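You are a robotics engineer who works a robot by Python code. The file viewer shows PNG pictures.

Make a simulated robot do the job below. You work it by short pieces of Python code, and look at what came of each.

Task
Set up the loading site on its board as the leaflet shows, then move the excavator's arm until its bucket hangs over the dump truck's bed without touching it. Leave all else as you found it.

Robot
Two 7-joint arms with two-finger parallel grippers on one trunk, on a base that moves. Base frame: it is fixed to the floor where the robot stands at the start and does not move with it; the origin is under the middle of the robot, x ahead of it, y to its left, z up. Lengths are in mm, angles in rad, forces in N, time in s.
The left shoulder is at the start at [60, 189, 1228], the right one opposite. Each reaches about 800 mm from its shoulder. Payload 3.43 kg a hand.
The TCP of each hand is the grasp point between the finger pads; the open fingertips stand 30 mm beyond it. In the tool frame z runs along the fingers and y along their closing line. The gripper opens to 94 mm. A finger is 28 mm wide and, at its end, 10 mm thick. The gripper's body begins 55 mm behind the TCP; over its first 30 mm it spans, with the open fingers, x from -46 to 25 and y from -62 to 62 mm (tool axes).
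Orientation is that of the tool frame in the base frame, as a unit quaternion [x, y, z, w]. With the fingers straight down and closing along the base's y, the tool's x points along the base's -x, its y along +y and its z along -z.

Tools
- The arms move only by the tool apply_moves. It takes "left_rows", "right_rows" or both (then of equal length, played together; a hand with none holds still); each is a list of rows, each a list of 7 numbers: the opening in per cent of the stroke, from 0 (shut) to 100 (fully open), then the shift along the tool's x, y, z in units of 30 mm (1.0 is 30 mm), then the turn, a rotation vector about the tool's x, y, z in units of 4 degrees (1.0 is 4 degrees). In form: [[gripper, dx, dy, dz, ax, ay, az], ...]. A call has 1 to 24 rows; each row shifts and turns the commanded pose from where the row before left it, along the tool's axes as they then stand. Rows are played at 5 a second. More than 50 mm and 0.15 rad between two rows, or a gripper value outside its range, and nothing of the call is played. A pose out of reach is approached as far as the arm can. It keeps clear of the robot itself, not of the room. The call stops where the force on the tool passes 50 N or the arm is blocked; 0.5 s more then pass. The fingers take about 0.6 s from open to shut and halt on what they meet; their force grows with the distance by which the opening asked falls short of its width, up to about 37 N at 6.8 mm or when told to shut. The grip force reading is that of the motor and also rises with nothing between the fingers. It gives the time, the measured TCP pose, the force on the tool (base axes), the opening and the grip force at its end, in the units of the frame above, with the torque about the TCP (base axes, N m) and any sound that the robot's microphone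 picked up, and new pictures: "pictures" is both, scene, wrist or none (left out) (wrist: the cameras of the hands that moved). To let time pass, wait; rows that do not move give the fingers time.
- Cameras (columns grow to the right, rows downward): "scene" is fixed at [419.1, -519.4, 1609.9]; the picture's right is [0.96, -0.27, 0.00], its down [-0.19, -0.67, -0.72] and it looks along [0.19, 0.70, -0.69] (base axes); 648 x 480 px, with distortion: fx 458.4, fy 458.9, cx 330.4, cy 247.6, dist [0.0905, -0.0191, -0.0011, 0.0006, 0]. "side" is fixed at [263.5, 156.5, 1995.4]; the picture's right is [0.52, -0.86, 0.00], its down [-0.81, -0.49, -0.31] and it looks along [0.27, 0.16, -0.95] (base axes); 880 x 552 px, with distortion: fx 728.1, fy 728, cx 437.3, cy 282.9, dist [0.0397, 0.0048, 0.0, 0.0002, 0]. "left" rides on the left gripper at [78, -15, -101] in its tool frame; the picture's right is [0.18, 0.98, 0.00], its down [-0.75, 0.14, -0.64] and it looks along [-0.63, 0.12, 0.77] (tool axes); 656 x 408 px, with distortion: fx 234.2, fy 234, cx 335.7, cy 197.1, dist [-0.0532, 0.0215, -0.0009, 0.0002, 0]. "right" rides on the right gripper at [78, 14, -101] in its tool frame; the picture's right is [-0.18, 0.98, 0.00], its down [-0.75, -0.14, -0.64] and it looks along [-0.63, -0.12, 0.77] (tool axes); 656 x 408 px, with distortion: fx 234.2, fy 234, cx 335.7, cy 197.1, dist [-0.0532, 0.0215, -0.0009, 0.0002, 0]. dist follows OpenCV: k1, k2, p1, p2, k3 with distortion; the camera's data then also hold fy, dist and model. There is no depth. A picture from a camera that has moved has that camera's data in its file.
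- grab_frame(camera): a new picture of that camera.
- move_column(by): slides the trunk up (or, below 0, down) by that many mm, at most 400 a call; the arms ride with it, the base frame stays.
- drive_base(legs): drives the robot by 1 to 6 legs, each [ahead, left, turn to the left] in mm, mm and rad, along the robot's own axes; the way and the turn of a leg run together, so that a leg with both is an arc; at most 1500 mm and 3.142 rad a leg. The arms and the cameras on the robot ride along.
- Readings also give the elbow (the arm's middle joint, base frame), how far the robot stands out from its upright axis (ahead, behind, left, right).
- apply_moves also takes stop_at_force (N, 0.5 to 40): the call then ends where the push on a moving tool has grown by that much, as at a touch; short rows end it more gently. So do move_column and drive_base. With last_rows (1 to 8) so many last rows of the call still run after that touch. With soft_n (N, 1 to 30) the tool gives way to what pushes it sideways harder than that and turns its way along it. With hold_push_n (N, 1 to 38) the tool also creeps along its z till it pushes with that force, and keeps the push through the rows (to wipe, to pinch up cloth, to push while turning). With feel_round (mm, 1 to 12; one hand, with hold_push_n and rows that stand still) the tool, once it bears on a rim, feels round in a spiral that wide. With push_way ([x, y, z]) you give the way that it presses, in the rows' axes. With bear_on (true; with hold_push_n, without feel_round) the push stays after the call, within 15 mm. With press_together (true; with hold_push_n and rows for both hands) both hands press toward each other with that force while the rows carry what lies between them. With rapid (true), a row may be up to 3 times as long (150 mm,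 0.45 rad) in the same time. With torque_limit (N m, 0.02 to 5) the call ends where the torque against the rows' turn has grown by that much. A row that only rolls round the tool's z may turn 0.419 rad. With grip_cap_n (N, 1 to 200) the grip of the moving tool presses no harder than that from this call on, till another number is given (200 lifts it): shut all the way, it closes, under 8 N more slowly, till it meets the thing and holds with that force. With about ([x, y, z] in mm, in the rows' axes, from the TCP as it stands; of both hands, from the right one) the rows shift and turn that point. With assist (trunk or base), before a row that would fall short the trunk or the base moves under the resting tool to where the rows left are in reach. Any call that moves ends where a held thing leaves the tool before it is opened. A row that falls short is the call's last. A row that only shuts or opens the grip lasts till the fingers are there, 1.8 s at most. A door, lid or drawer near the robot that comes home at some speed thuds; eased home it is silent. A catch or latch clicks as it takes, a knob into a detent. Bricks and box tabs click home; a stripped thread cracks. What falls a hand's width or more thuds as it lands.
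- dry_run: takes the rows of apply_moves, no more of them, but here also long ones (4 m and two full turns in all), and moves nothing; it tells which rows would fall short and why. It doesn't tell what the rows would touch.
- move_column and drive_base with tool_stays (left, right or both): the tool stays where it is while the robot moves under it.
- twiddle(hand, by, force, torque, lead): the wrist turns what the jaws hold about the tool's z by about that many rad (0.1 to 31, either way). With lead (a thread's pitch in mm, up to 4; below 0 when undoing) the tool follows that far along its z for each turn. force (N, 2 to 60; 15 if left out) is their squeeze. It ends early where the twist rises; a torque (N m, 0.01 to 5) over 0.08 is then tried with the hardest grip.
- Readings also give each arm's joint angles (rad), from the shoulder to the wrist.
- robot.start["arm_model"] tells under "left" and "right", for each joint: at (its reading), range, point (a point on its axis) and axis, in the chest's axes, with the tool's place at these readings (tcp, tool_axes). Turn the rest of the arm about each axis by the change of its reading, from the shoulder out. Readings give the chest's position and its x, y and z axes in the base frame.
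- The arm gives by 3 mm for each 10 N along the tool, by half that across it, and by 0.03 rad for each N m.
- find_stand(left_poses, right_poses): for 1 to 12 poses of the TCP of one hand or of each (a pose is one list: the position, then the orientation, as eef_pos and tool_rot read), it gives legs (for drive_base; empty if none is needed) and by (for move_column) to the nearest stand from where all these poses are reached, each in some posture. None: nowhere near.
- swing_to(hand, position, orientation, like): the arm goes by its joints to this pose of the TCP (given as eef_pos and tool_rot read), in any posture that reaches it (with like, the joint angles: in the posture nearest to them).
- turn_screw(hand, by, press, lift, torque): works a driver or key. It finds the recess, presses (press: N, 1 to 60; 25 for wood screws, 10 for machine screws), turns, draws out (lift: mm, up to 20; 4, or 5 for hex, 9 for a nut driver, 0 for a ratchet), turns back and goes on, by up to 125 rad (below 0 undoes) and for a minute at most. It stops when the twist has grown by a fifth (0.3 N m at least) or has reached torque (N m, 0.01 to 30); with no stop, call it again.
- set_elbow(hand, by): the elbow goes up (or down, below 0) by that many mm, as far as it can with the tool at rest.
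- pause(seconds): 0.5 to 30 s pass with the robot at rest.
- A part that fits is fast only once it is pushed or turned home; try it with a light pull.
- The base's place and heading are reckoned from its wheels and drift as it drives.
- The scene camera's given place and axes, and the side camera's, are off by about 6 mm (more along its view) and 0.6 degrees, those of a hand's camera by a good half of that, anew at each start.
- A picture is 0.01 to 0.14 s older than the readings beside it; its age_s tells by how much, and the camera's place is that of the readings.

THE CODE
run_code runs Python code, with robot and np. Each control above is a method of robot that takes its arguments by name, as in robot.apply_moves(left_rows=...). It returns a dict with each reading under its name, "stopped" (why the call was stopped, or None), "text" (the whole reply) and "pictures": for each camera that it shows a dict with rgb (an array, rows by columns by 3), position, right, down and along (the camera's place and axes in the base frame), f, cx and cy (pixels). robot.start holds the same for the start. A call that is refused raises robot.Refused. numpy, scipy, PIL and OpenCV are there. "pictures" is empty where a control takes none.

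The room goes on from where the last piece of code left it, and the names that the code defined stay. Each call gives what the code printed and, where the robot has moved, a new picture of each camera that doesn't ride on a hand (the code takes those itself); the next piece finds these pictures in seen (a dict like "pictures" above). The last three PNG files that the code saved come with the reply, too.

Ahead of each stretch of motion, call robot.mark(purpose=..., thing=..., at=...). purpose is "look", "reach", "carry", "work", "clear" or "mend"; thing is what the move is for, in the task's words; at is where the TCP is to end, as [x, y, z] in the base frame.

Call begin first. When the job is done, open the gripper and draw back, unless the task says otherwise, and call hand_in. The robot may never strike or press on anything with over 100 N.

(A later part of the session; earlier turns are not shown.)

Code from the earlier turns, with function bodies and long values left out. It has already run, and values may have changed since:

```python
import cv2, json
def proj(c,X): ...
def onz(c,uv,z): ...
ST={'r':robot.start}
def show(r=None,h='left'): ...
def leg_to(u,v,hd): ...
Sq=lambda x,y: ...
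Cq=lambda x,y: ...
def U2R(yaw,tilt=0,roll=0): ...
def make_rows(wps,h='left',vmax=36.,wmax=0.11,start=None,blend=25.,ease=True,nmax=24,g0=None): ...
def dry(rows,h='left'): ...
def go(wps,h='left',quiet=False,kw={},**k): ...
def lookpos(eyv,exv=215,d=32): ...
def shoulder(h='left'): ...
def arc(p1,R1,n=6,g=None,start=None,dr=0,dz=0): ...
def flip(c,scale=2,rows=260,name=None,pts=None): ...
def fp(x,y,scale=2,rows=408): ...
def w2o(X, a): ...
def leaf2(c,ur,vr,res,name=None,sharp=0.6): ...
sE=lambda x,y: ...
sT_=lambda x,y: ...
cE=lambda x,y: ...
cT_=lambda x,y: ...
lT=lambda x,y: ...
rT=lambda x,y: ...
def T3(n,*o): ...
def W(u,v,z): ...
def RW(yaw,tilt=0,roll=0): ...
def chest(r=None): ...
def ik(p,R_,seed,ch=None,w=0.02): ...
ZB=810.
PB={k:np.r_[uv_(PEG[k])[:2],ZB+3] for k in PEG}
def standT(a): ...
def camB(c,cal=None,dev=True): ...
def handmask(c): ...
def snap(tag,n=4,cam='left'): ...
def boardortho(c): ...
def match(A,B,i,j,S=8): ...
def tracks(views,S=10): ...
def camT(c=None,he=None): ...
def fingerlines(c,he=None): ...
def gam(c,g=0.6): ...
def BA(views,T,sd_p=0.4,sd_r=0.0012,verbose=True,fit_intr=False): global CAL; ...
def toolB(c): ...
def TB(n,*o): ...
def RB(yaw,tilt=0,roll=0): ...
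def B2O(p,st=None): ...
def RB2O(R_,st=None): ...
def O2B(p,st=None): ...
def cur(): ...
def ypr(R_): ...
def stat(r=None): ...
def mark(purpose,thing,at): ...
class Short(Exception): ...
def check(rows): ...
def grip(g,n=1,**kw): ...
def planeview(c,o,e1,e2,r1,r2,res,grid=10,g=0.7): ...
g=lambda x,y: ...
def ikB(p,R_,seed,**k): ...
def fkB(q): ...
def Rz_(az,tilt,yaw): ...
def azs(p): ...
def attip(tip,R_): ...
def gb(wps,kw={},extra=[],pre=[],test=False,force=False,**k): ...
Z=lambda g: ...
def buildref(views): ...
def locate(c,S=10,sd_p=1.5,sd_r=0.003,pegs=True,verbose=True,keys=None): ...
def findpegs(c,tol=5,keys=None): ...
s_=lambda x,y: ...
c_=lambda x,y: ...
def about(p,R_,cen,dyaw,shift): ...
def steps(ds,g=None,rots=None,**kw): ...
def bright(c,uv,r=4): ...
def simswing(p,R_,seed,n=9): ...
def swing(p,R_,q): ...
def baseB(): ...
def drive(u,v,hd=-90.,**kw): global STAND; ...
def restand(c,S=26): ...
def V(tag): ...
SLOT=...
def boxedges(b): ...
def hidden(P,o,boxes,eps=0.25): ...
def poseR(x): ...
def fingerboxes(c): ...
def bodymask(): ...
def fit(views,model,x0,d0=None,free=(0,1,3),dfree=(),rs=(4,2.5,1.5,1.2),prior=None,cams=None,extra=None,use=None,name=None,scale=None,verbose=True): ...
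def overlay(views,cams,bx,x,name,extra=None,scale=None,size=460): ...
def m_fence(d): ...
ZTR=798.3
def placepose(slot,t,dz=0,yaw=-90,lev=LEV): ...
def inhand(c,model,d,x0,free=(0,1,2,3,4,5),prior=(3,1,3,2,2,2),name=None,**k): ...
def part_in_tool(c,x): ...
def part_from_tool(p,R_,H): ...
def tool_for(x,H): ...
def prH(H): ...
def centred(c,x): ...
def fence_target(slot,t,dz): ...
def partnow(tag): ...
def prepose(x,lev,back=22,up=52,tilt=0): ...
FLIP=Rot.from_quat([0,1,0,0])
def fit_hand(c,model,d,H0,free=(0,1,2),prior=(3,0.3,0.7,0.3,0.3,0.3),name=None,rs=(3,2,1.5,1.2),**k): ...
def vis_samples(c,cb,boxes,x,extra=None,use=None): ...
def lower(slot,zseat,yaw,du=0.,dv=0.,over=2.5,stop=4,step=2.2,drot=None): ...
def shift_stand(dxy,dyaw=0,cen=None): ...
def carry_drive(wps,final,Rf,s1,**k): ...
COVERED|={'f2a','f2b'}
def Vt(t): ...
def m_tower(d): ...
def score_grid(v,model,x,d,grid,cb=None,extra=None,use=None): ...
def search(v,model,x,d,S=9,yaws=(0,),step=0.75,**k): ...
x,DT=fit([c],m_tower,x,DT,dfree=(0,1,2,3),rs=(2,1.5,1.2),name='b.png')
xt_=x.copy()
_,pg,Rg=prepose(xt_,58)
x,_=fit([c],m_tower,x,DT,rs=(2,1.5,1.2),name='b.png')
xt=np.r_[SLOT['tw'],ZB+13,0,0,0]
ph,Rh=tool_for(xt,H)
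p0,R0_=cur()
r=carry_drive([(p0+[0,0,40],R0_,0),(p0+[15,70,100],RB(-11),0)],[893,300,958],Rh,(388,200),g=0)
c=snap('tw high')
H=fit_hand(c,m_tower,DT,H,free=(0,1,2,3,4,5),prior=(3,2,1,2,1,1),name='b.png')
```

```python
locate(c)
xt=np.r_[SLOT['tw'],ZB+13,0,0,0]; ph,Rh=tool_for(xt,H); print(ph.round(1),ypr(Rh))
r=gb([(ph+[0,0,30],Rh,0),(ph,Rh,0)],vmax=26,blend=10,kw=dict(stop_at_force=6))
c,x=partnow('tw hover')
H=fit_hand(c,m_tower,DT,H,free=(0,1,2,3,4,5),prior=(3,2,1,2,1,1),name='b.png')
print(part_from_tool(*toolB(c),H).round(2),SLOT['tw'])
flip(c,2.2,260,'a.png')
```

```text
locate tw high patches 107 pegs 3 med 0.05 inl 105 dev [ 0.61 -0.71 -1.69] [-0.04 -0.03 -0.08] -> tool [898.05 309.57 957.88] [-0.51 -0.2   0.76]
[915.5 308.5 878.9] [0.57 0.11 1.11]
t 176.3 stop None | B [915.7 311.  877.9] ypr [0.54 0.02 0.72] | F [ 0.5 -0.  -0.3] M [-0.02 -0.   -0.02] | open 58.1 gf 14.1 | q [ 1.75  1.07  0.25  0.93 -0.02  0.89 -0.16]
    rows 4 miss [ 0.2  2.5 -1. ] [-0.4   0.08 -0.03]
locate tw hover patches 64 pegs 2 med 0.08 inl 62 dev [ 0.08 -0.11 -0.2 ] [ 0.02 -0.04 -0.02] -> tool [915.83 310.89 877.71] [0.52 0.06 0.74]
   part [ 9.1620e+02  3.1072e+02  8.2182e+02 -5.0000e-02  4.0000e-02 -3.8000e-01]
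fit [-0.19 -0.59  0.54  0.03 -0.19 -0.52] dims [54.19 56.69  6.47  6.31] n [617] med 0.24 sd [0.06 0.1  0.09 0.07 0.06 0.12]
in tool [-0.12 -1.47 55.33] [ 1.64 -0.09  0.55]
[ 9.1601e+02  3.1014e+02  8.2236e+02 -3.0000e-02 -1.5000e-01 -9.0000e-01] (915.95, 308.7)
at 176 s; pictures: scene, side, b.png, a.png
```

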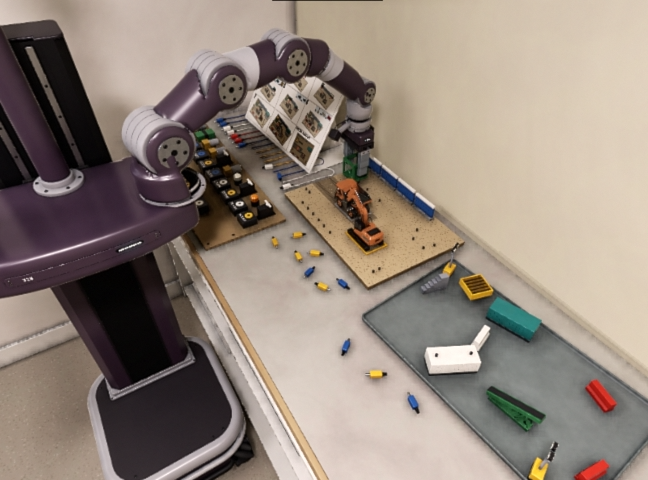

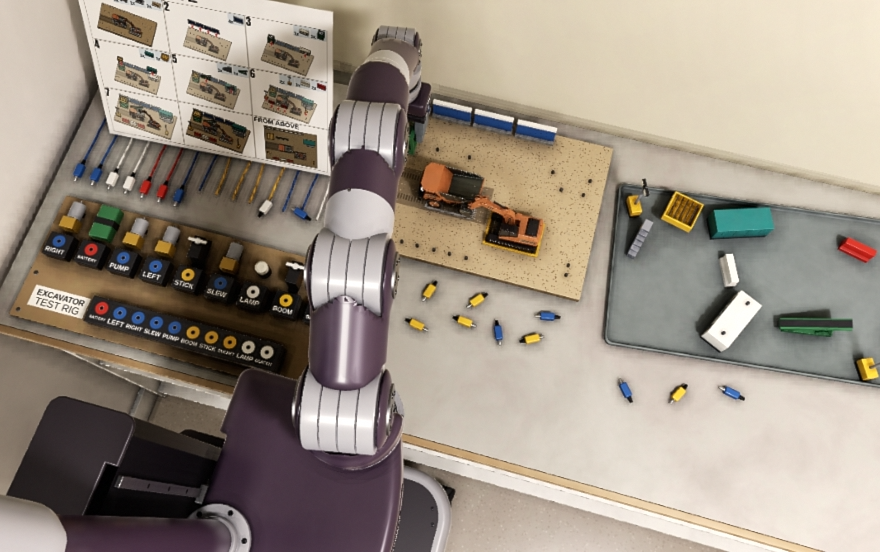

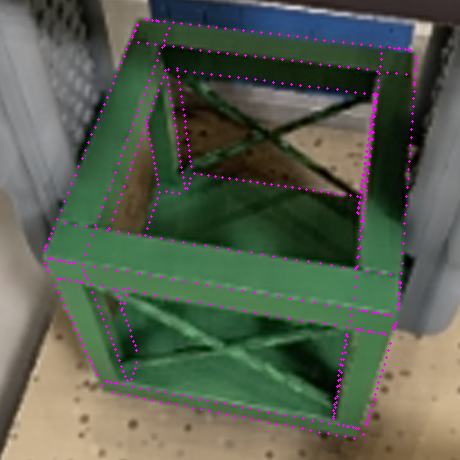

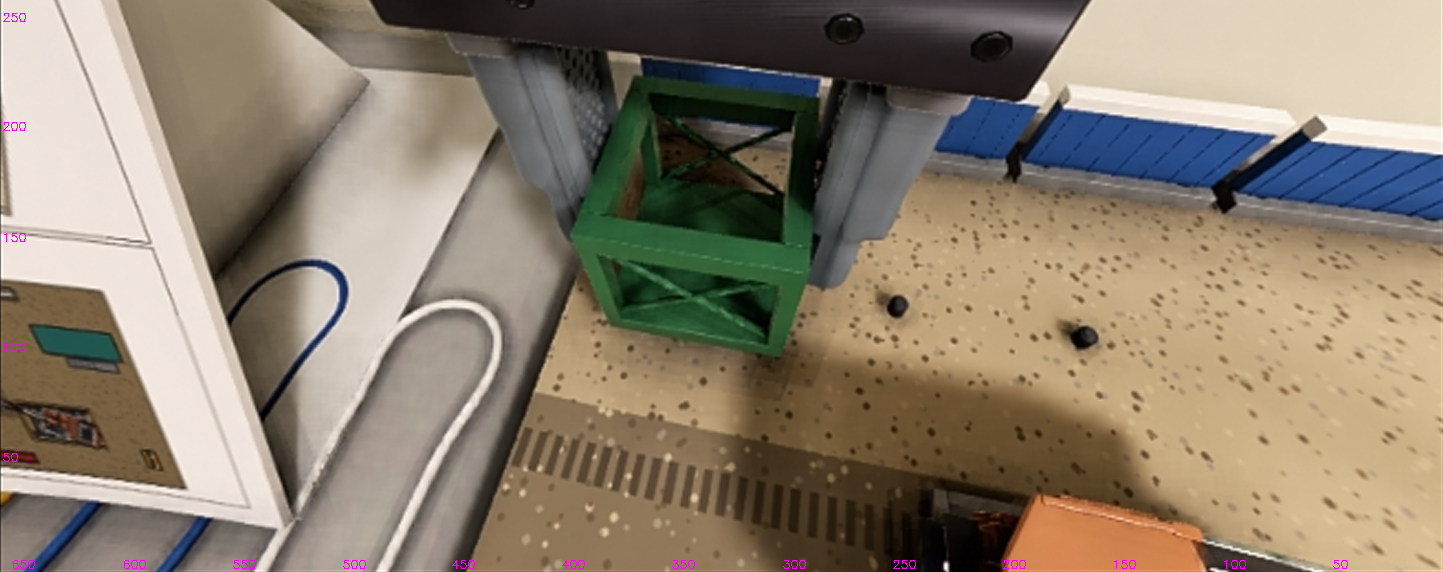

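```python
def m_tower(d): 
    w,h,t,b,tp,th,wb=d[0]/2,d[1],d[2],d[3],d[4],d[5],d[6]/2
    bx=[(-wb,wb,-wb,wb,0,b)]
    bx+=[(-w,w,w-t,w,h-th,h),(-w,w,-w,-w+t,h-th,h),(-w,-w+t,-w,w,h-th,h),(w-t,w,-w,w,h-th,h)]
    for sx in (-1,1):
        for sy in (-1,1):
            xs=sorted([sx*wb,sx*(wb-tp)]); ys=sorted([sy*wb,sy*(wb-tp)]); bx.append((xs[0],xs[1],ys[0],ys[1],b,h-th))
    return bx
DT=np.array([54.2,56.7,6.5,6.5,5.5,6,54.2])
for t in ('tw pre','tw at','tw held'):
    v=Vt(t); x0=search(v,m_tower,xt_,DT,S=3); x_,D_=fit([v],m_tower,x0,DT,dfree=range(7),rs=(2,1.5,1.2),name='b.png')
```

```text
search 13.63 [ 834.5 -486.3  798.3  -15.1    0.     0. ]
fit [ 834.41 -486.26  798.3   -15.13    0.      0.  ] dims [54.08 56.95  6.43  6.46  4.95  7.31 53.97] n [533] med 0.13 sd [0.12 0.03 0.08 0.09 0.2  0.05 0.29 0.1  0.17 0.14]
search 12.11 [ 836.  -485.5  798.3  -15.1    0.     0. ]
fit [ 835.97 -485.34  798.3   -14.93    0.      0.  ] dims [54.07 57.46  6.4   7.11  4.88  7.55 53.93] n [623] med 0.15 sd [0.09 0.02 0.05 0.08 0.12 0.04 0.2  0.05 0.1  0.1 ]
search 11.55 [ 836.  -487.   798.3  -15.1    0.     0. ]
fit [ 836.04 -486.79  798.3   -14.9     0.      0.  ] dims [54.09 57.42  6.35  7.13  4.8   7.57 53.92] n [631] med 0.15 sd [0.09 0.02 0.06 0.08 0.12 0.04 0.21 0.05 0.1  0.1 ]
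at 176 s; pictures: b.png
```

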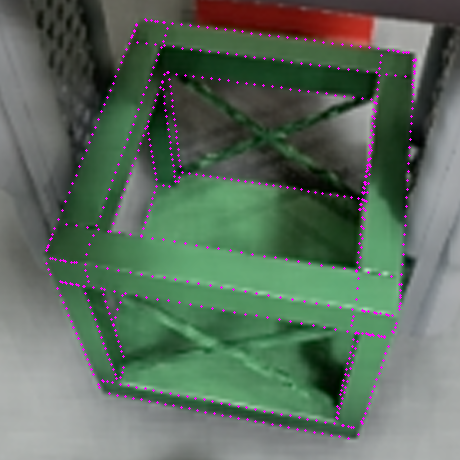

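```python
DT=D_.copy()
H=fit_hand(c,m_tower,DT,(np.array([-0.3,0,56.5]),FLIP.inv()),free=(0,1,2,3,4,5),prior=(3,2,1,2,1,1))
x=part_from_tool(*toolB(c),H); print(x.round(2),SLOT['tw'])
r=lower('tw',ZB,0,over=2.0,stop=5)
c,x=partnow('tw down')
H2=fit_hand(c,m_tower,DT,H,free=(0,1,2,3,4,5),prior=(3,2,1,2,1,1),name='b.png')
print(part_from_tool(*toolB(c),H2).round(2),SLOT['tw'])
flip(c,2.2,260,'a.png')
```

```text
fit [ 0.07 -0.19 -0.01 -0.13 -0.   -0.38] dims [54.09 57.42  6.35  7.13  4.8   7.57 53.92] n [627] med 0.17 sd [0.05 0.05 0.07 0.05 0.05 0.07]
in tool [-0.37 -0.19 56.51] [ 0.38 -0.    0.13]
[ 9.1625e+02  3.1143e+02  8.2120e+02  3.9000e-01 -6.0000e-02  3.6000e-01] (915.95, 308.7)
corr [-0.31 -2.73 -0.  ] -0.39 down 13.2
t 178.1 stop None | B [915.2 307.4 866.9] ypr [0.04 0.11 0.69] | F [0.7 0.3 2.5] M [-0.05  0.07  0.01] | open 58.1 gf 14.1 | q [ 1.74  1.09  0.25  0.92 -0.02  0.87 -0.16]
locate tw down patches 63 pegs 2 med 0.07 inl 61 dev [ 0.61  0.17 -0.05] [0.05 0.   0.01] -> tool [915.76 307.67 866.82] [0.05 0.11 0.74]
   part [ 9.1623e+02  3.0821e+02  8.1031e+02 -8.0000e-02 -1.1000e-01  3.6000e-01]
fit [-0.04 -0.06  0.12  0.   -0.03 -0.06] dims [54.09 57.42  6.35  7.13  4.8   7.57 53.92] n [631] med 0.15 sd [0.05 0.06 0.07 0.05 0.05 0.07]
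in tool [-0.33 -0.25 56.38] [ 0.44 -0.03  0.12]
[ 9.1619e+02  3.0815e+02  8.1043e+02 -7.0000e-02 -1.3000e-01  3.0000e-01] (915.95, 308.7)
at 178 s; pictures: scene, side, b.png, a.png
```

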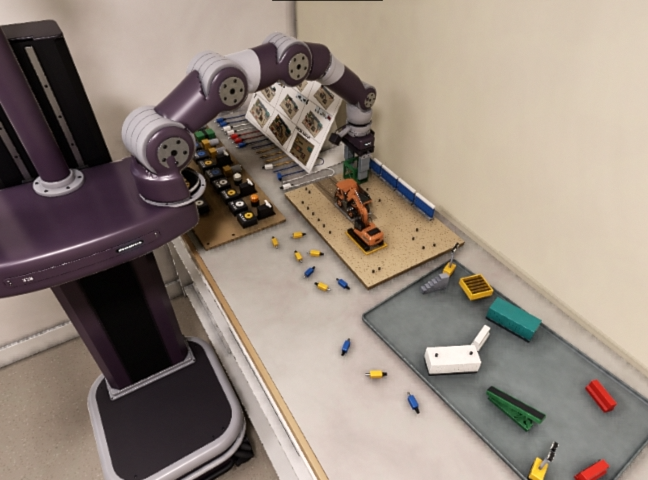

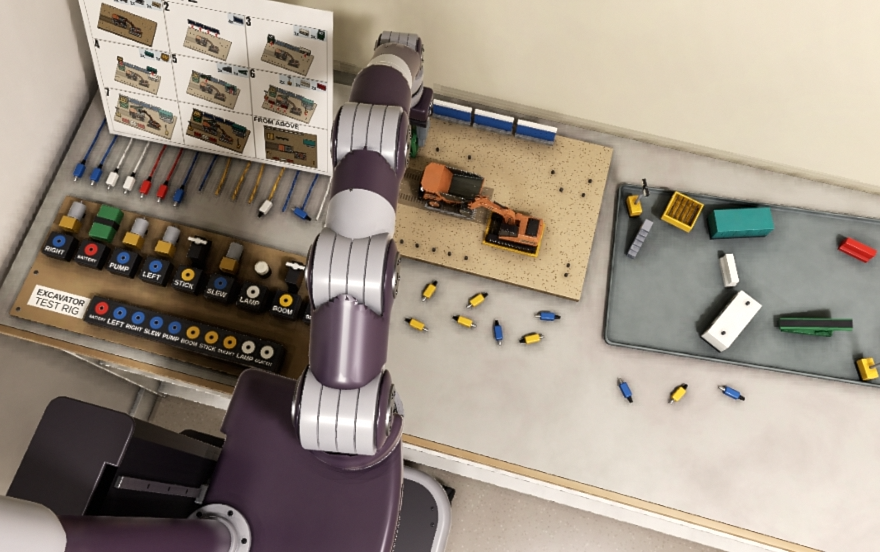

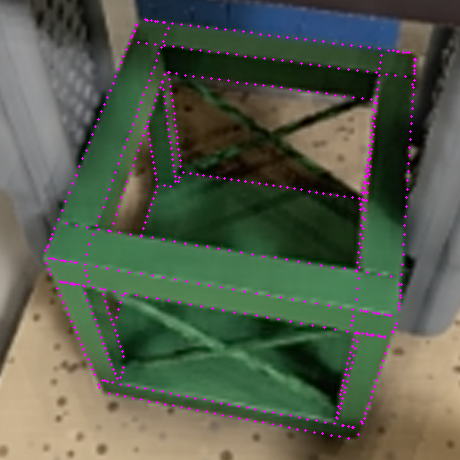

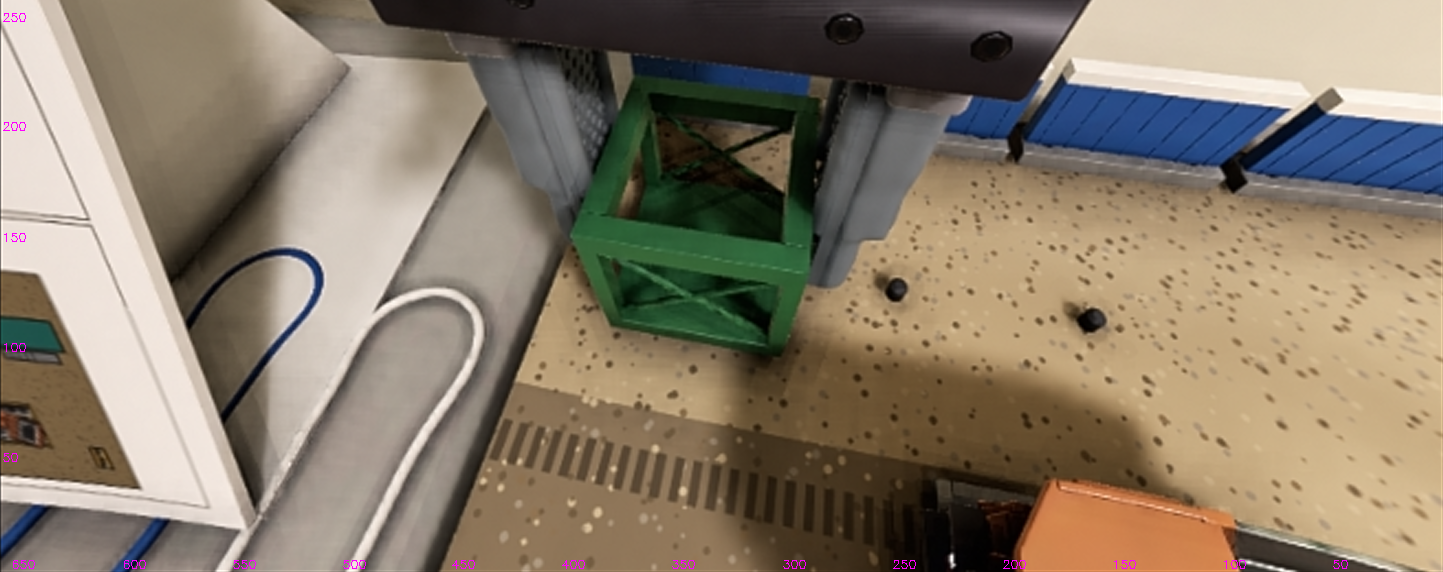

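```python
s0=O2B(shoulder()); q0=np.array(ST['r']['left_joint angles'])
for z in (800,830,850,880,920,960):
    out=[]
    for rr in range(540,640,5):
        q,e=ikB(np.r_[s0[0]+rr,s0[1],z],RB(0),q0,w=0.002)
        if e>0.5: break
        out=[rr,q.round(2)]
    print(z,out)
# the robot's own view
p0,R0_=cur()
for z in (850,880,920):
  for rr in (560,570,580,590):
    tgt=np.r_[s0[0]+rr,s0[1],z]; rows,_=make_rows([(tgt,RB(0),0)],start=(p0,R0_),vmax=40); t=check(rows); print(z,rr,t[:150].replace('\n',' '))
```

```text
800 [560, array([ 1.58,  1.49,  0.03,  0.67, -0.  ,  0.96,  0.  ])]
830 [560, array([ 1.58,  1.4 ,  0.02,  0.76, -0.  ,  0.96,  0.  ])]
850 [560, array([ 1.58,  1.4 , -0.11,  0.89, -0.  ,  0.96,  0.  ])]
880 [555, array([ 1.58,  1.3 , -0.1 ,  0.98, -0.  ,  0.96,  0.  ])]
920 [545, array([ 1.58,  1.23, -0.21,  1.16, -0.  ,  0.96,  0.  ])]
960 []
850 560 every row is in reach
850 570 left hand would fall short: row 3, 4 (row 3: joint 6 at its end (1 is at the shoulder); short by 8.0 mm and 0.0 rad; no clear posture reaches the last
850 580 left hand would fall short: row 3, 4 (row 3: joint 6 at its end (1 is at the shoulder); short by 25.0 mm and 0.0 rad; no clear posture reaches the las
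850 590 left hand would fall short: row 3, 4, 5 (row 3: joint 6 at its end (1 is at the shoulder); short by 15.0 mm and 0.0 rad; no clear posture reaches the 
880 560 left hand would fall short: row 4 (row 4: joint 6 at its end (1 is at the shoulder); short by 11.0 mm and 0.0 rad; the last pose is in reach with the 
880 570 left hand would fall short: row 3, 4 (row 3: joint 6 at its end (1 is at the shoulder); short by 17.0 mm and 0.0 rad; no clear posture reaches the las
880 580 left hand would fall short: row 3, 4 (row 3: joint 6 at its end (1 is at the shoulder); short by 32.0 mm and 0.0 rad; no clear posture reaches the las
880 590 left hand would fall short: row 3, 4, 5 (row 3: joint 6 at its end (1 is at the shoulder); short by 20.0 mm and 0.0 rad; no clear posture reaches the 
920 560 left hand would fall short: row 3, 4 (row 3: joint 6 at its end (1 is at the shoulder); short by 18.0 mm and 0.0 rad; the last pose is in reach with t
920 570 left hand would fall short: row 3, 4, 5 (row 3: joint 6 at its end (1 is at the shoulder); short by 8.0 mm and 0.0 rad; no clear posture reaches the l
920 580 left hand would fall short: row 3, 4, 5 (row 3: joint 6 at its end (1 is at the shoulder); short by 19.0 mm and 0.0 rad; no clear posture reaches the 
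920 590 left hand would fall short: row 3, 4, 5 (row 3: joint 6 at its end (1 is at the shoulder); short by 28.0 mm and 0.0 rad; no clear posture reaches the
at 178 s; pictures: scene, side
```

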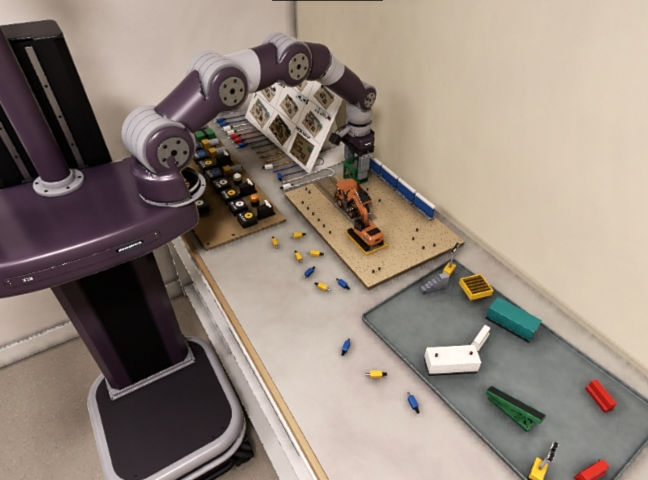

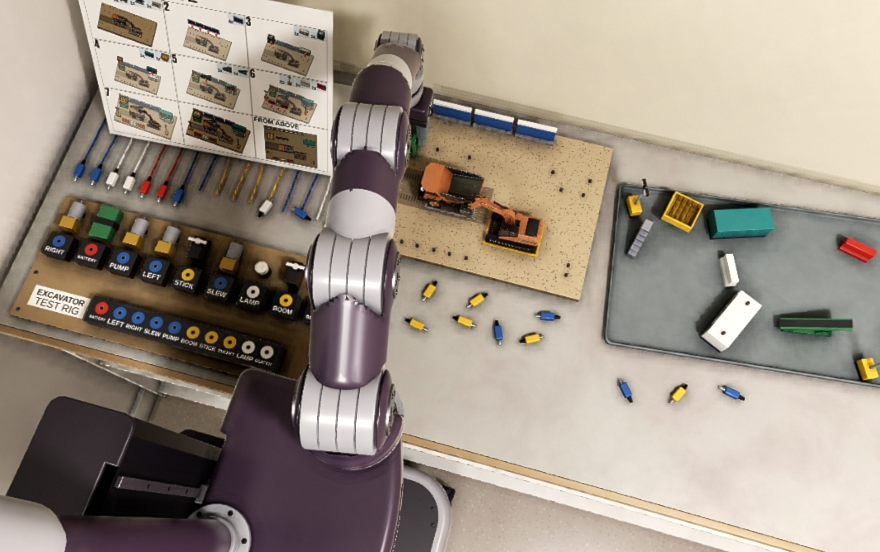

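```python
def m_cab(d): return [(-d[0]/2,d[0]/2,-d[1]/2,d[1]/2,d[3],d[2]),(-d[4]/2,d[4]/2,-d[5]/2,d[5]/2,0,d[3])]
DW=np.array([96,40,39,6,96,40.]); xw=np.array([730,-309,ZTR,-26,0,0])
p0,R0_=cur()
mark('clear','green tower',p0+[-8,0,58])
r=gb([(p0+[0,0,34],R0_,78),(p0+[-8,-10,60],R0_,72)],pre=[Z(68),Z(78)],vmax=30,blend=10)
c=snap('tw rel'); locate(c)
XTW,_=fit([c],m_tower,np.r_[SLOT['tw'],ZB,0,0,0],DT,free=(0,1,2,3),rs=(2,1.5,1.2),name='b.png')
COVERED|={'twa','twb'}; print([k for k in PB])
pp,pg,Rg=prepose(xw,43,back=14,up=62)
mark('reach','white cabin',pg)
drive(387-190,-100+58.5)
p0,R0_=cur()
r=gb([(np.array([815,-150,930.]),RB(-14),68),(pp,Rg,68)],vmax=34,blend=18)
c=snap('wc pre')
x=search(c,m_cab,xw,DW,S=12,yaws=(-4,-2,0,2,4))
xw,DW=fit([c],m_cab,x,DW,dfree=range(6),rs=(3,2,1.5,1.2),name='c.png')
flip(c,2.2,260,'a.png')
```

```text
t 180.2 stop None | B [909.  296.3 924.4] ypr [0.02 0.2  1.11] | F [0.3 0.6 0.4] M [-0.    0.   -0.02] | open 68.2 gf 0.1 | q [ 1.73  0.92  0.26  1.03 -0.02  0.92 -0.14]
    rows 5 miss [ 1.2 -1.4 -2.4] [ 0.37 -0.09 -0.03]
locate tw rel patches 93 pegs 3 med 0.06 inl 91 dev [-1.29  0.39  0.06] [-0.04  0.    0.06] -> tool [907.69 296.65 924.44] [0.08 0.19 1.06]
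fit [9.1603e+02 3.0823e+02 8.1022e+02 2.8000e-01 0.0000e+00 0.0000e+00] dims [54.09 57.42  6.35  7.13  4.8   7.57 53.92] n [643] med 0.14 sd [0.06 0.03 0.12 0.06]
['f1a', 'f1b', 'f2a', 'f2b', 'f3a', 'f3b', 'f4a', 'f4b', 'tw_a', 'tw_b', 'cv_a', 'cv_b', 'of_a', 'of_b', 'st_a', 'st_b', 'l1a', 'l1b', 'b1a', 'b1b', 'b2a', 'b2b', 'b3a', 'b3b', 'l2a', 'l2b']
t 182.4 stop None | B [900.3 -24.6 924.2] ypr [-0.04  0.25  0.98] | F [-0.3  0.5  0.1] M [-0.01  0.   -0.03] | open 68.2 gf 0.0 | q [ 1.73  0.92  0.27  1.03 -0.02  0.92 -0.14]
base [194.3 -47.9 -90.9] shoulder [ 384.9 -103.4 1144.3] stand 9
t 185.8 stop None | B [ 717.5 -304.   903. ] ypr [-2.625e+01 -3.000e-01  1.000e-02] | F [-0.4 -0.6 -0.4] M [-0.02  0.01  0.01] | open 64.6 gf 0.1 | q [1.05 0.5  0.57 1.59 0.   0.5  0.07]
    rows 11 miss [ 0.1 -1.1 -0.3] [ 0.14  0.26 -0.25]
search 16.47 [ 729.2 -311.2  798.3  -26.     0.     0. ]
fit [ 729.55 -311.28  798.3   -27.04    0.      0.  ] dims [96.77 40.68 37.05  7.13 96.76 40.  ] n [196] med 0.08 sd [0.24 0.09 0.07 0.35 0.14 0.5  0.38 0.45 2.33]
at 186 s; pictures: scene, side, b.png, c.png, a.png
```

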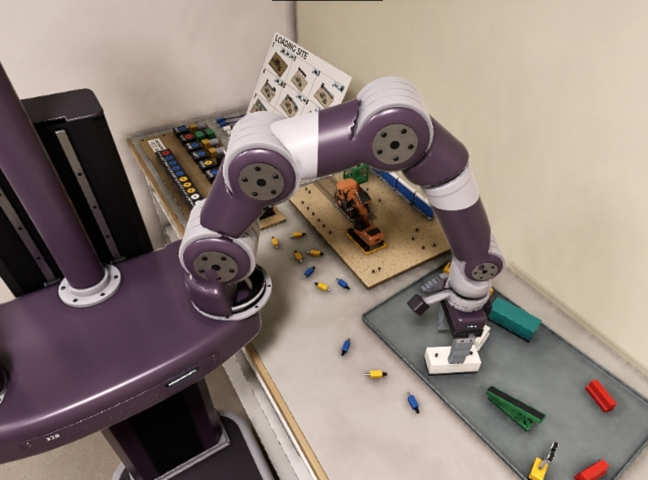

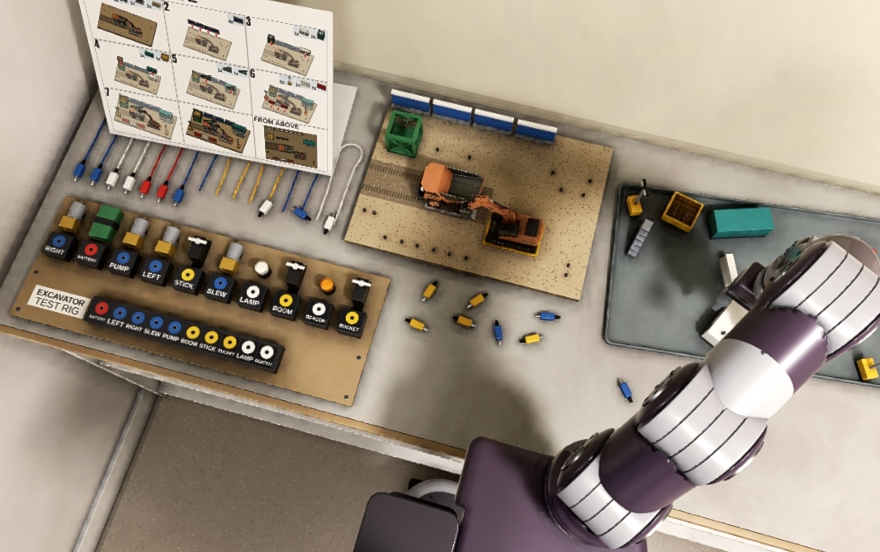

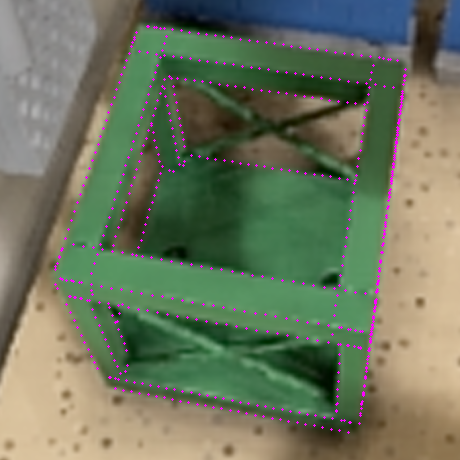

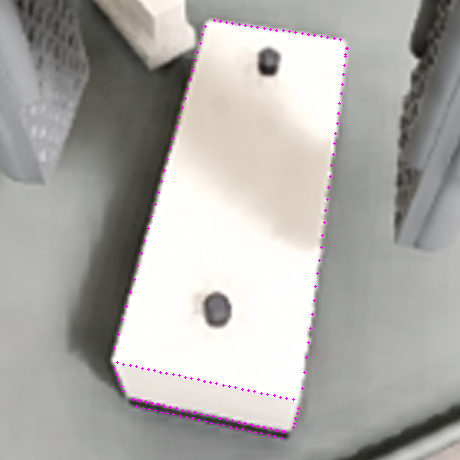

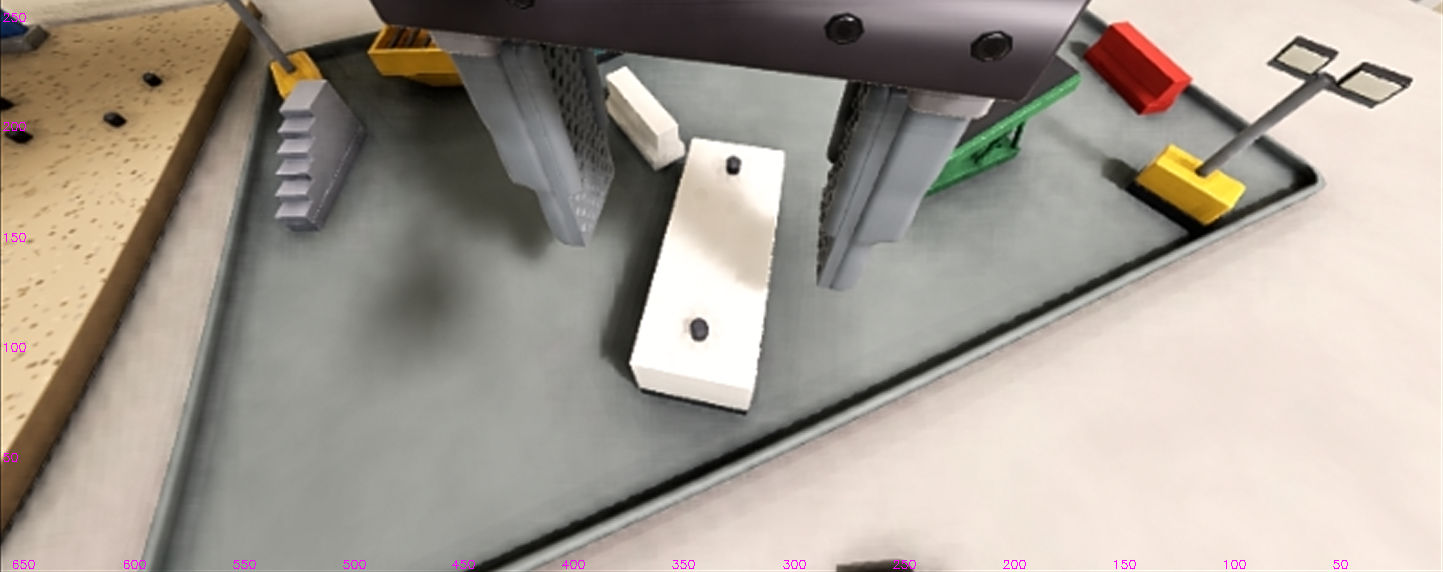

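```python
COVERED|={'tw_a','tw_b'}; COVERED-={'twa','twb'}
cb=camB(c)
for fx,fy in ((734,164),(699,328)):
    P=onz(cb,np.array(fp(fx,fy,2.2,260)),ZTR+DW[2]+4); print('roof peg',poseR(xw).inv().apply(P-xw[:3]).round(1))
_,pg,Rg=prepose(xw,44)
r=gb([(pg+[0,0,34],Rg,64),(pg,Rg,58)],vmax=26,blend=10,kw=dict(stop_at_force=8))
c=snap('wc at')
x=search(c,m_cab,xw,DW,S=4)
x,D2=fit([c],m_cab,x,DW,dfree=(0,1,2,3,4),rs=(2,1.5,1.2),name='b.png')
prH(part_in_tool(c,x))
flip(c,2.2,260,'a.png')
```

```text
roof peg [34.3 -0.2 41. ]
roof peg [-34.1   0.2  41. ]
t 188.7 stop None | B [ 729.9 -310.1  841.5] ypr [-26.75   0.05   0.07] | F [ 0.2  0.  -0.5] M [-0.01  0.03  0.02] | open 55.2 gf 0.0 | q [ 1.05  0.67  0.59  1.46 -0.    0.41  0.07]
    rows 4 miss [ 0.3  1.1 -0.8] [ 0.04 -0.07  0.28]
search 16.36 [ 730.1 -310.8  798.3  -27.     0.     0. ]
fit [ 730.29 -310.68  798.3   -27.03    0.      0.  ] dims [96.75 40.   37.09  7.34 96.76 40.  ] n [190] med 0.1 sd [0.73 0.37 0.07 1.63 0.13 0.29 0.24 1.63]
in tool [-0.59 -0.35 43.21] [0.07 0.05 0.27]
at 189 s; pictures: scene, side, b.png, a.png
```

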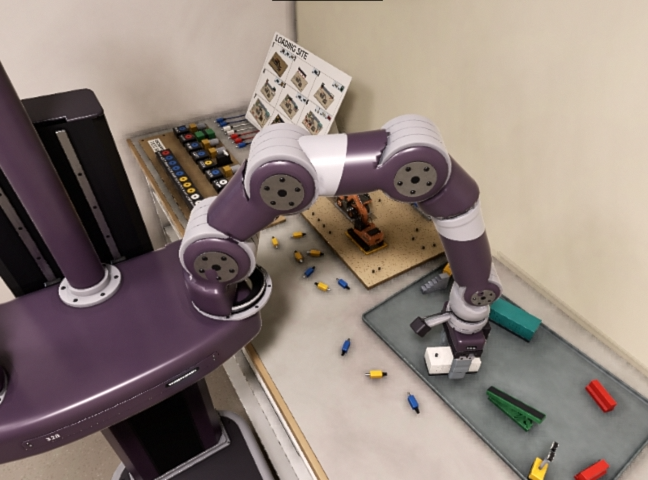

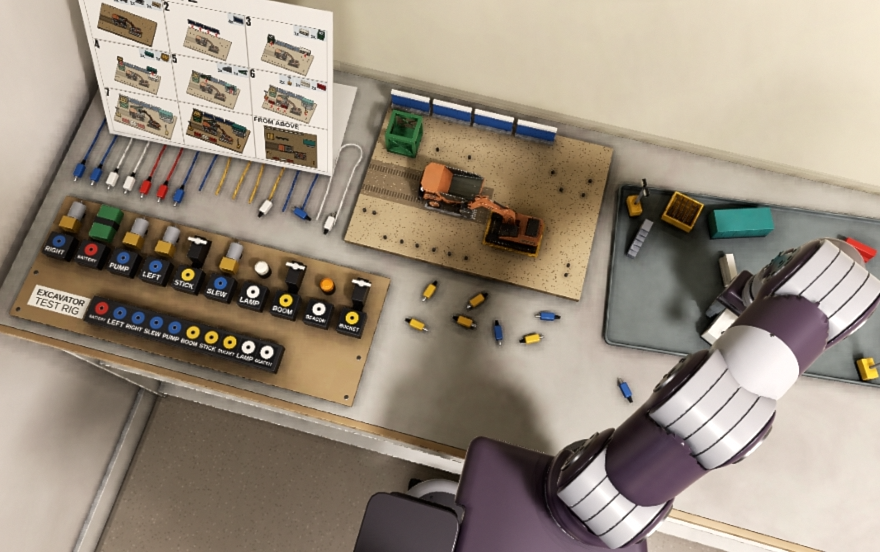

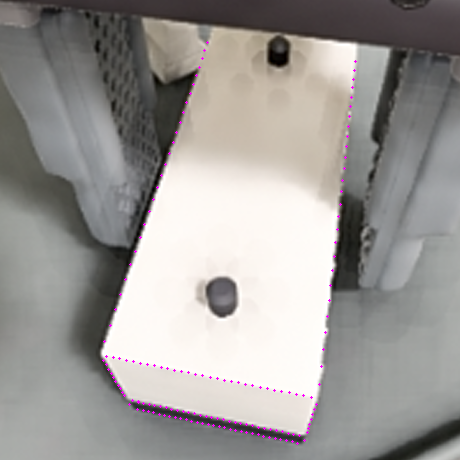

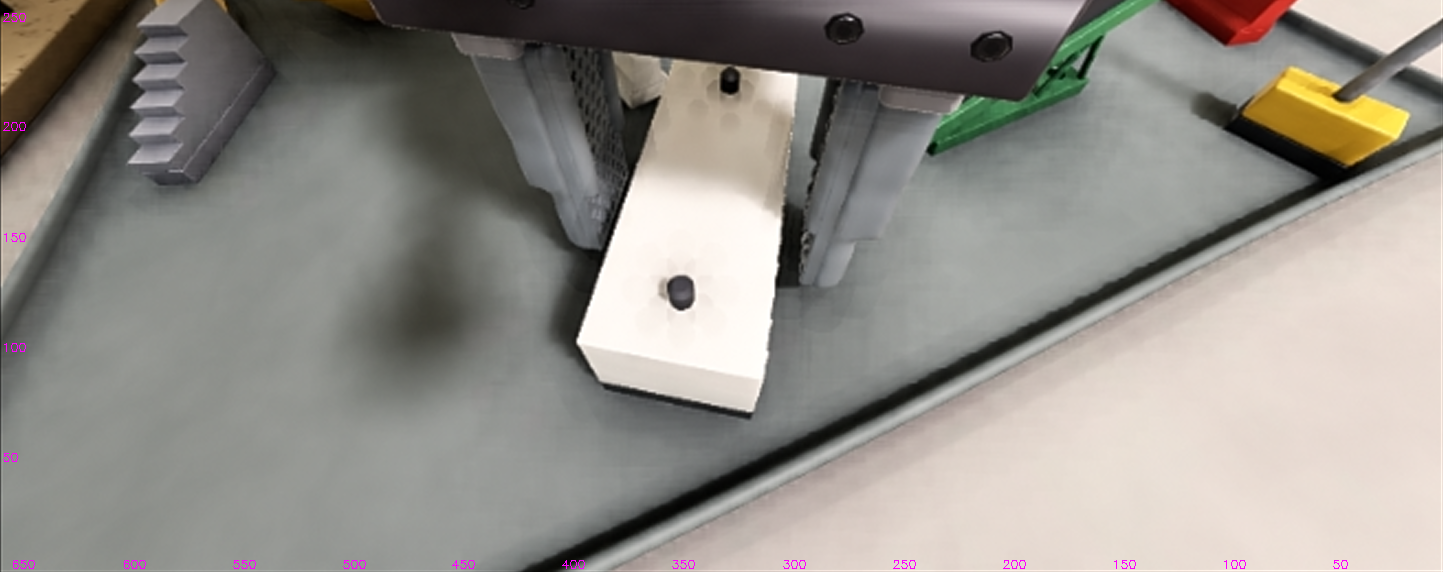

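```python
DW=np.array([96.2,40,37.0,7.2,96.2,40.])
r=grip(0,grip_cap_n=15)
c=snap('wc held')
H=fit_hand(c,m_cab,DW,(np.array([-0.6,0,43.2]),FLIP.inv()),free=(0,1,2,3),prior=(3,2,0.4,2,1,1),name='b.png')
assert 36<r['left_opening']<47
xt=np.r_[SLOT['of'],ZB+17,90,0,0]; ph,Rh=tool_for(xt,H); print(ph.round(1),ypr(Rh))
mark('carry','white cabin',ph)
p0,R0_=cur()
r=gb([(p0+[0,0,30],R0_,0),(np.array([760,-190,910.]),RB(10),0),(np.array([865,-25,915.]),RB(72),0),(ph+[-8,0,18],Rh,0),(ph,Rh,0)],vmax=32,wmax=0.13,blend=14)
c=snap('of hover'); restand(c); locate(c)
H=fit_hand(c,m_cab,DW,H,free=(0,1,2,3),prior=(3,2,0.4,2,1,1),name='b.png')
print(part_from_tool(*toolB(c),H).round(2),SLOT['of'])
flip(c,2.2,260,'a.png')
```

```text
t 190.1 stop None | B [ 729.4 -310.   842.5] ypr [-26.7    0.27   0.17] | F [ 1.9 -0.5  0.5] M [ 0.01 -0.   -0.01] | open 39.7 gf 12.6 | q [ 1.05  0.67  0.59  1.47 -0.    0.41  0.07]
fit [-0.09  0.12  0.06  0.05  0.    0.  ] dims [96.2 40.  37.   7.2 96.2 40. ] n [166] med 0.1 sd [0.05 0.07 0.2  0.08]
in tool [-0.51  0.12 43.14] [ 0.    0.   -0.05]
[9.263e+02 1.000e-01 8.701e+02] [89.95 -0.    0.  ]
t 194.8 stop None | B [930.5  -2.7 869.7] ypr [89.57 -0.14 -0.13] | F [-0.5 -1.  -0.4] M [-0.01  0.01  0.  ] | open 39.7 gf 12.9 | q [1.77 1.24 0.11 0.82 0.   0.97 1.37]
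    rows 18 miss [ 4.2 -2.8 -0.5] [-0.14 -0.13 -0.38]
restand 34 inl 32 shift [ 1.2 -3.3] -0.19
restand 56 inl 52 shift [-0. -0.] 0.01
base [193.7 -46.6 -90.7] shoulder [ 384.9 -103.  1145.8]
locate of hover patches 55 pegs 2 med 0.07 inl 54 dev [-0.18 -0.04 -0.77] [0.07 0.07 0.  ] -> tool [929.45   0.94 869.03] [ 8.976e+01 -8.000e-02 -6.000e-02]
fit [ 0.06  0.06 -0.25  0.02  0.    0.  ] dims [96.2 40.  37.   7.2 96.2 40. ] n [169] med 0.1 sd [0.05 0.06 0.22 0.08]
in tool [-0.57  0.18 43.39] [ 0.    0.   -0.07]
[ 9.2932e+02  1.4600e+00  8.2564e+02  8.9820e+01  8.0000e-02 -6.0000e-02] (926.15, 0.65)
at 195 s; pictures: scene, side, b.png, a.png
```

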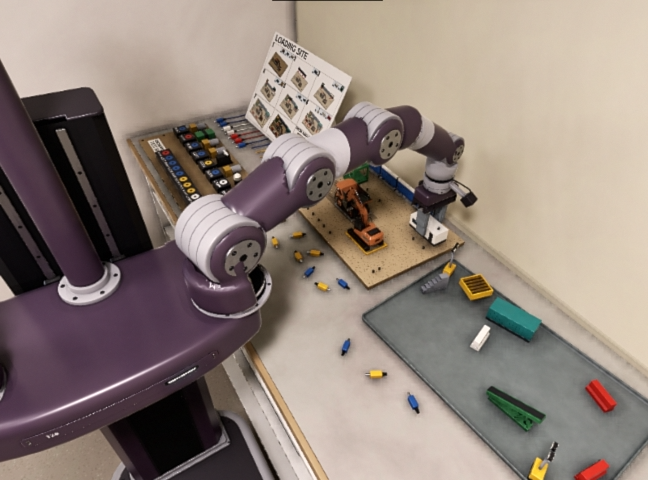

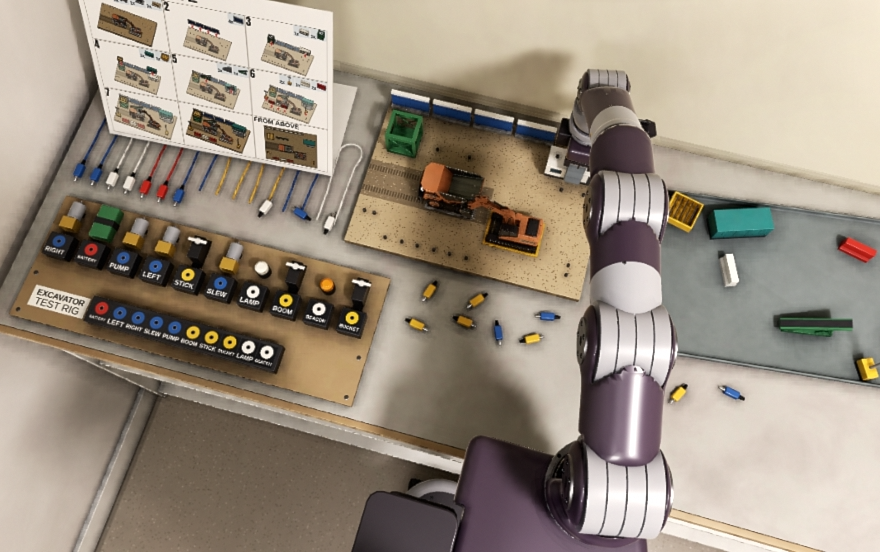

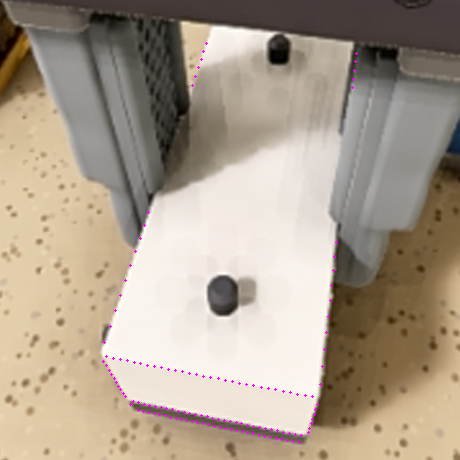

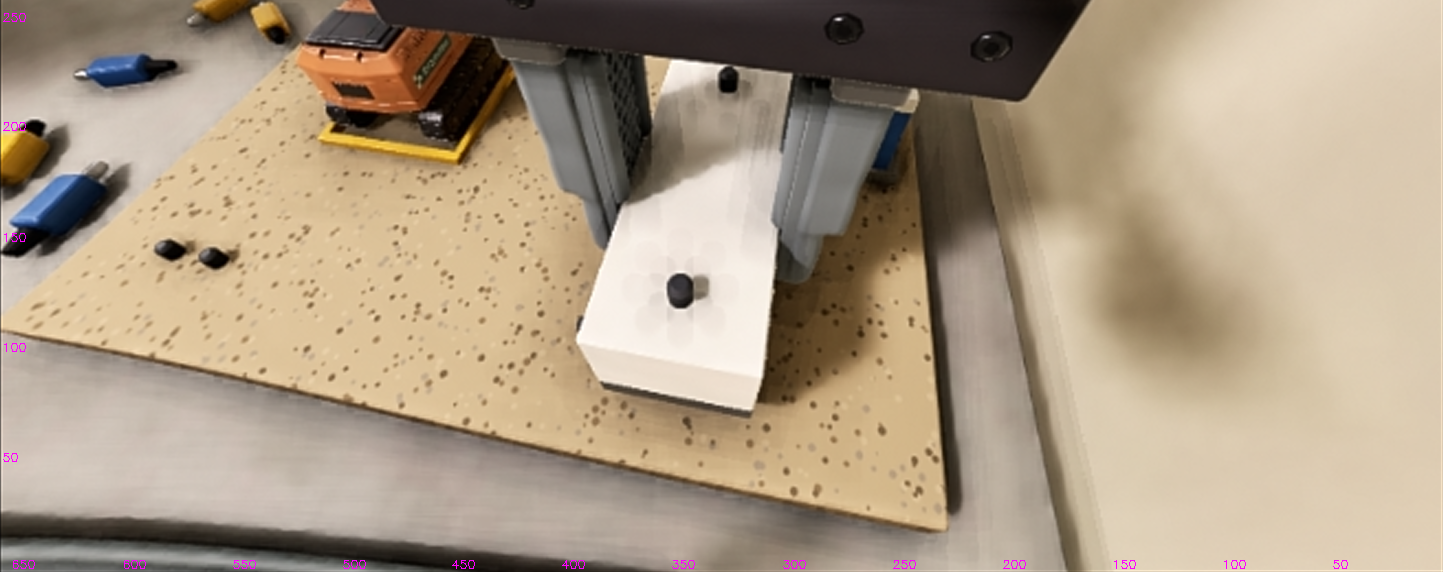

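```python
r=lower('of',ZB,90,over=2.0,stop=5)
c,x=partnow('of down')
H2=fit_hand(c,m_cab,DW,H,free=(0,1,2,3,4),prior=(3,2,1,2,1,1),name='b.png')
print(part_from_tool(*toolB(c),H2).round(2),SLOT['of'])
flip(c,2.2,260,'a.png')
```

```text
corr [-3.17 -0.8   0.  ] 0.18 down 17.6
t 197.4 stop stopped in row 9 (left hand): the force on the tool changed by as much as was asked; the commanded pose now lies on the row's line, as far along as the tool got | B [ 9.263e+02 -2.000e-01  8.544e+02] ypr [90.    0.21  0.2 ] | F [-0.5 -1.1  1.3] M [0.02 0.01 0.03] | open 39.7 gf 13.2 | q [ 1.76  1.3   0.06  0.86 -0.    0.93  1.38]
    ["stopped in row 9 (left hand): the force on the tool changed by as much as was asked; the commanded pose now lies on the row's line, as far along as the tool got"]
locate of down patches 54 pegs 3 med 0.06 inl 53 dev [ 0.21 -0.12 -0.41] [ 0.05 -0.08 -0.09] -> tool [ 9.2677e+02 -2.5000e-01  8.5400e+02] [89.91  0.26  0.12]
   part [ 9.2650e+02  5.2000e-01  8.1062e+02  8.9980e+01 -2.6000e-01  1.2000e-01]
fit [-0.06  0.03 -0.14  0.04  0.24  0.  ] dims [96.2 40.  37.   7.2 96.2 40. ] n [172] med 0.1 sd [0.06 0.06 0.23 0.08 0.12]
in tool [-0.51  0.2  43.53] [ 0.    0.24 -0.11]
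[ 9.2648e+02  4.6000e-01  8.1048e+02  9.0020e+01 -3.0000e-02  1.2000e-01] (926.15, 0.65)
at 197 s; pictures: scene, side, b.png, a.png
```

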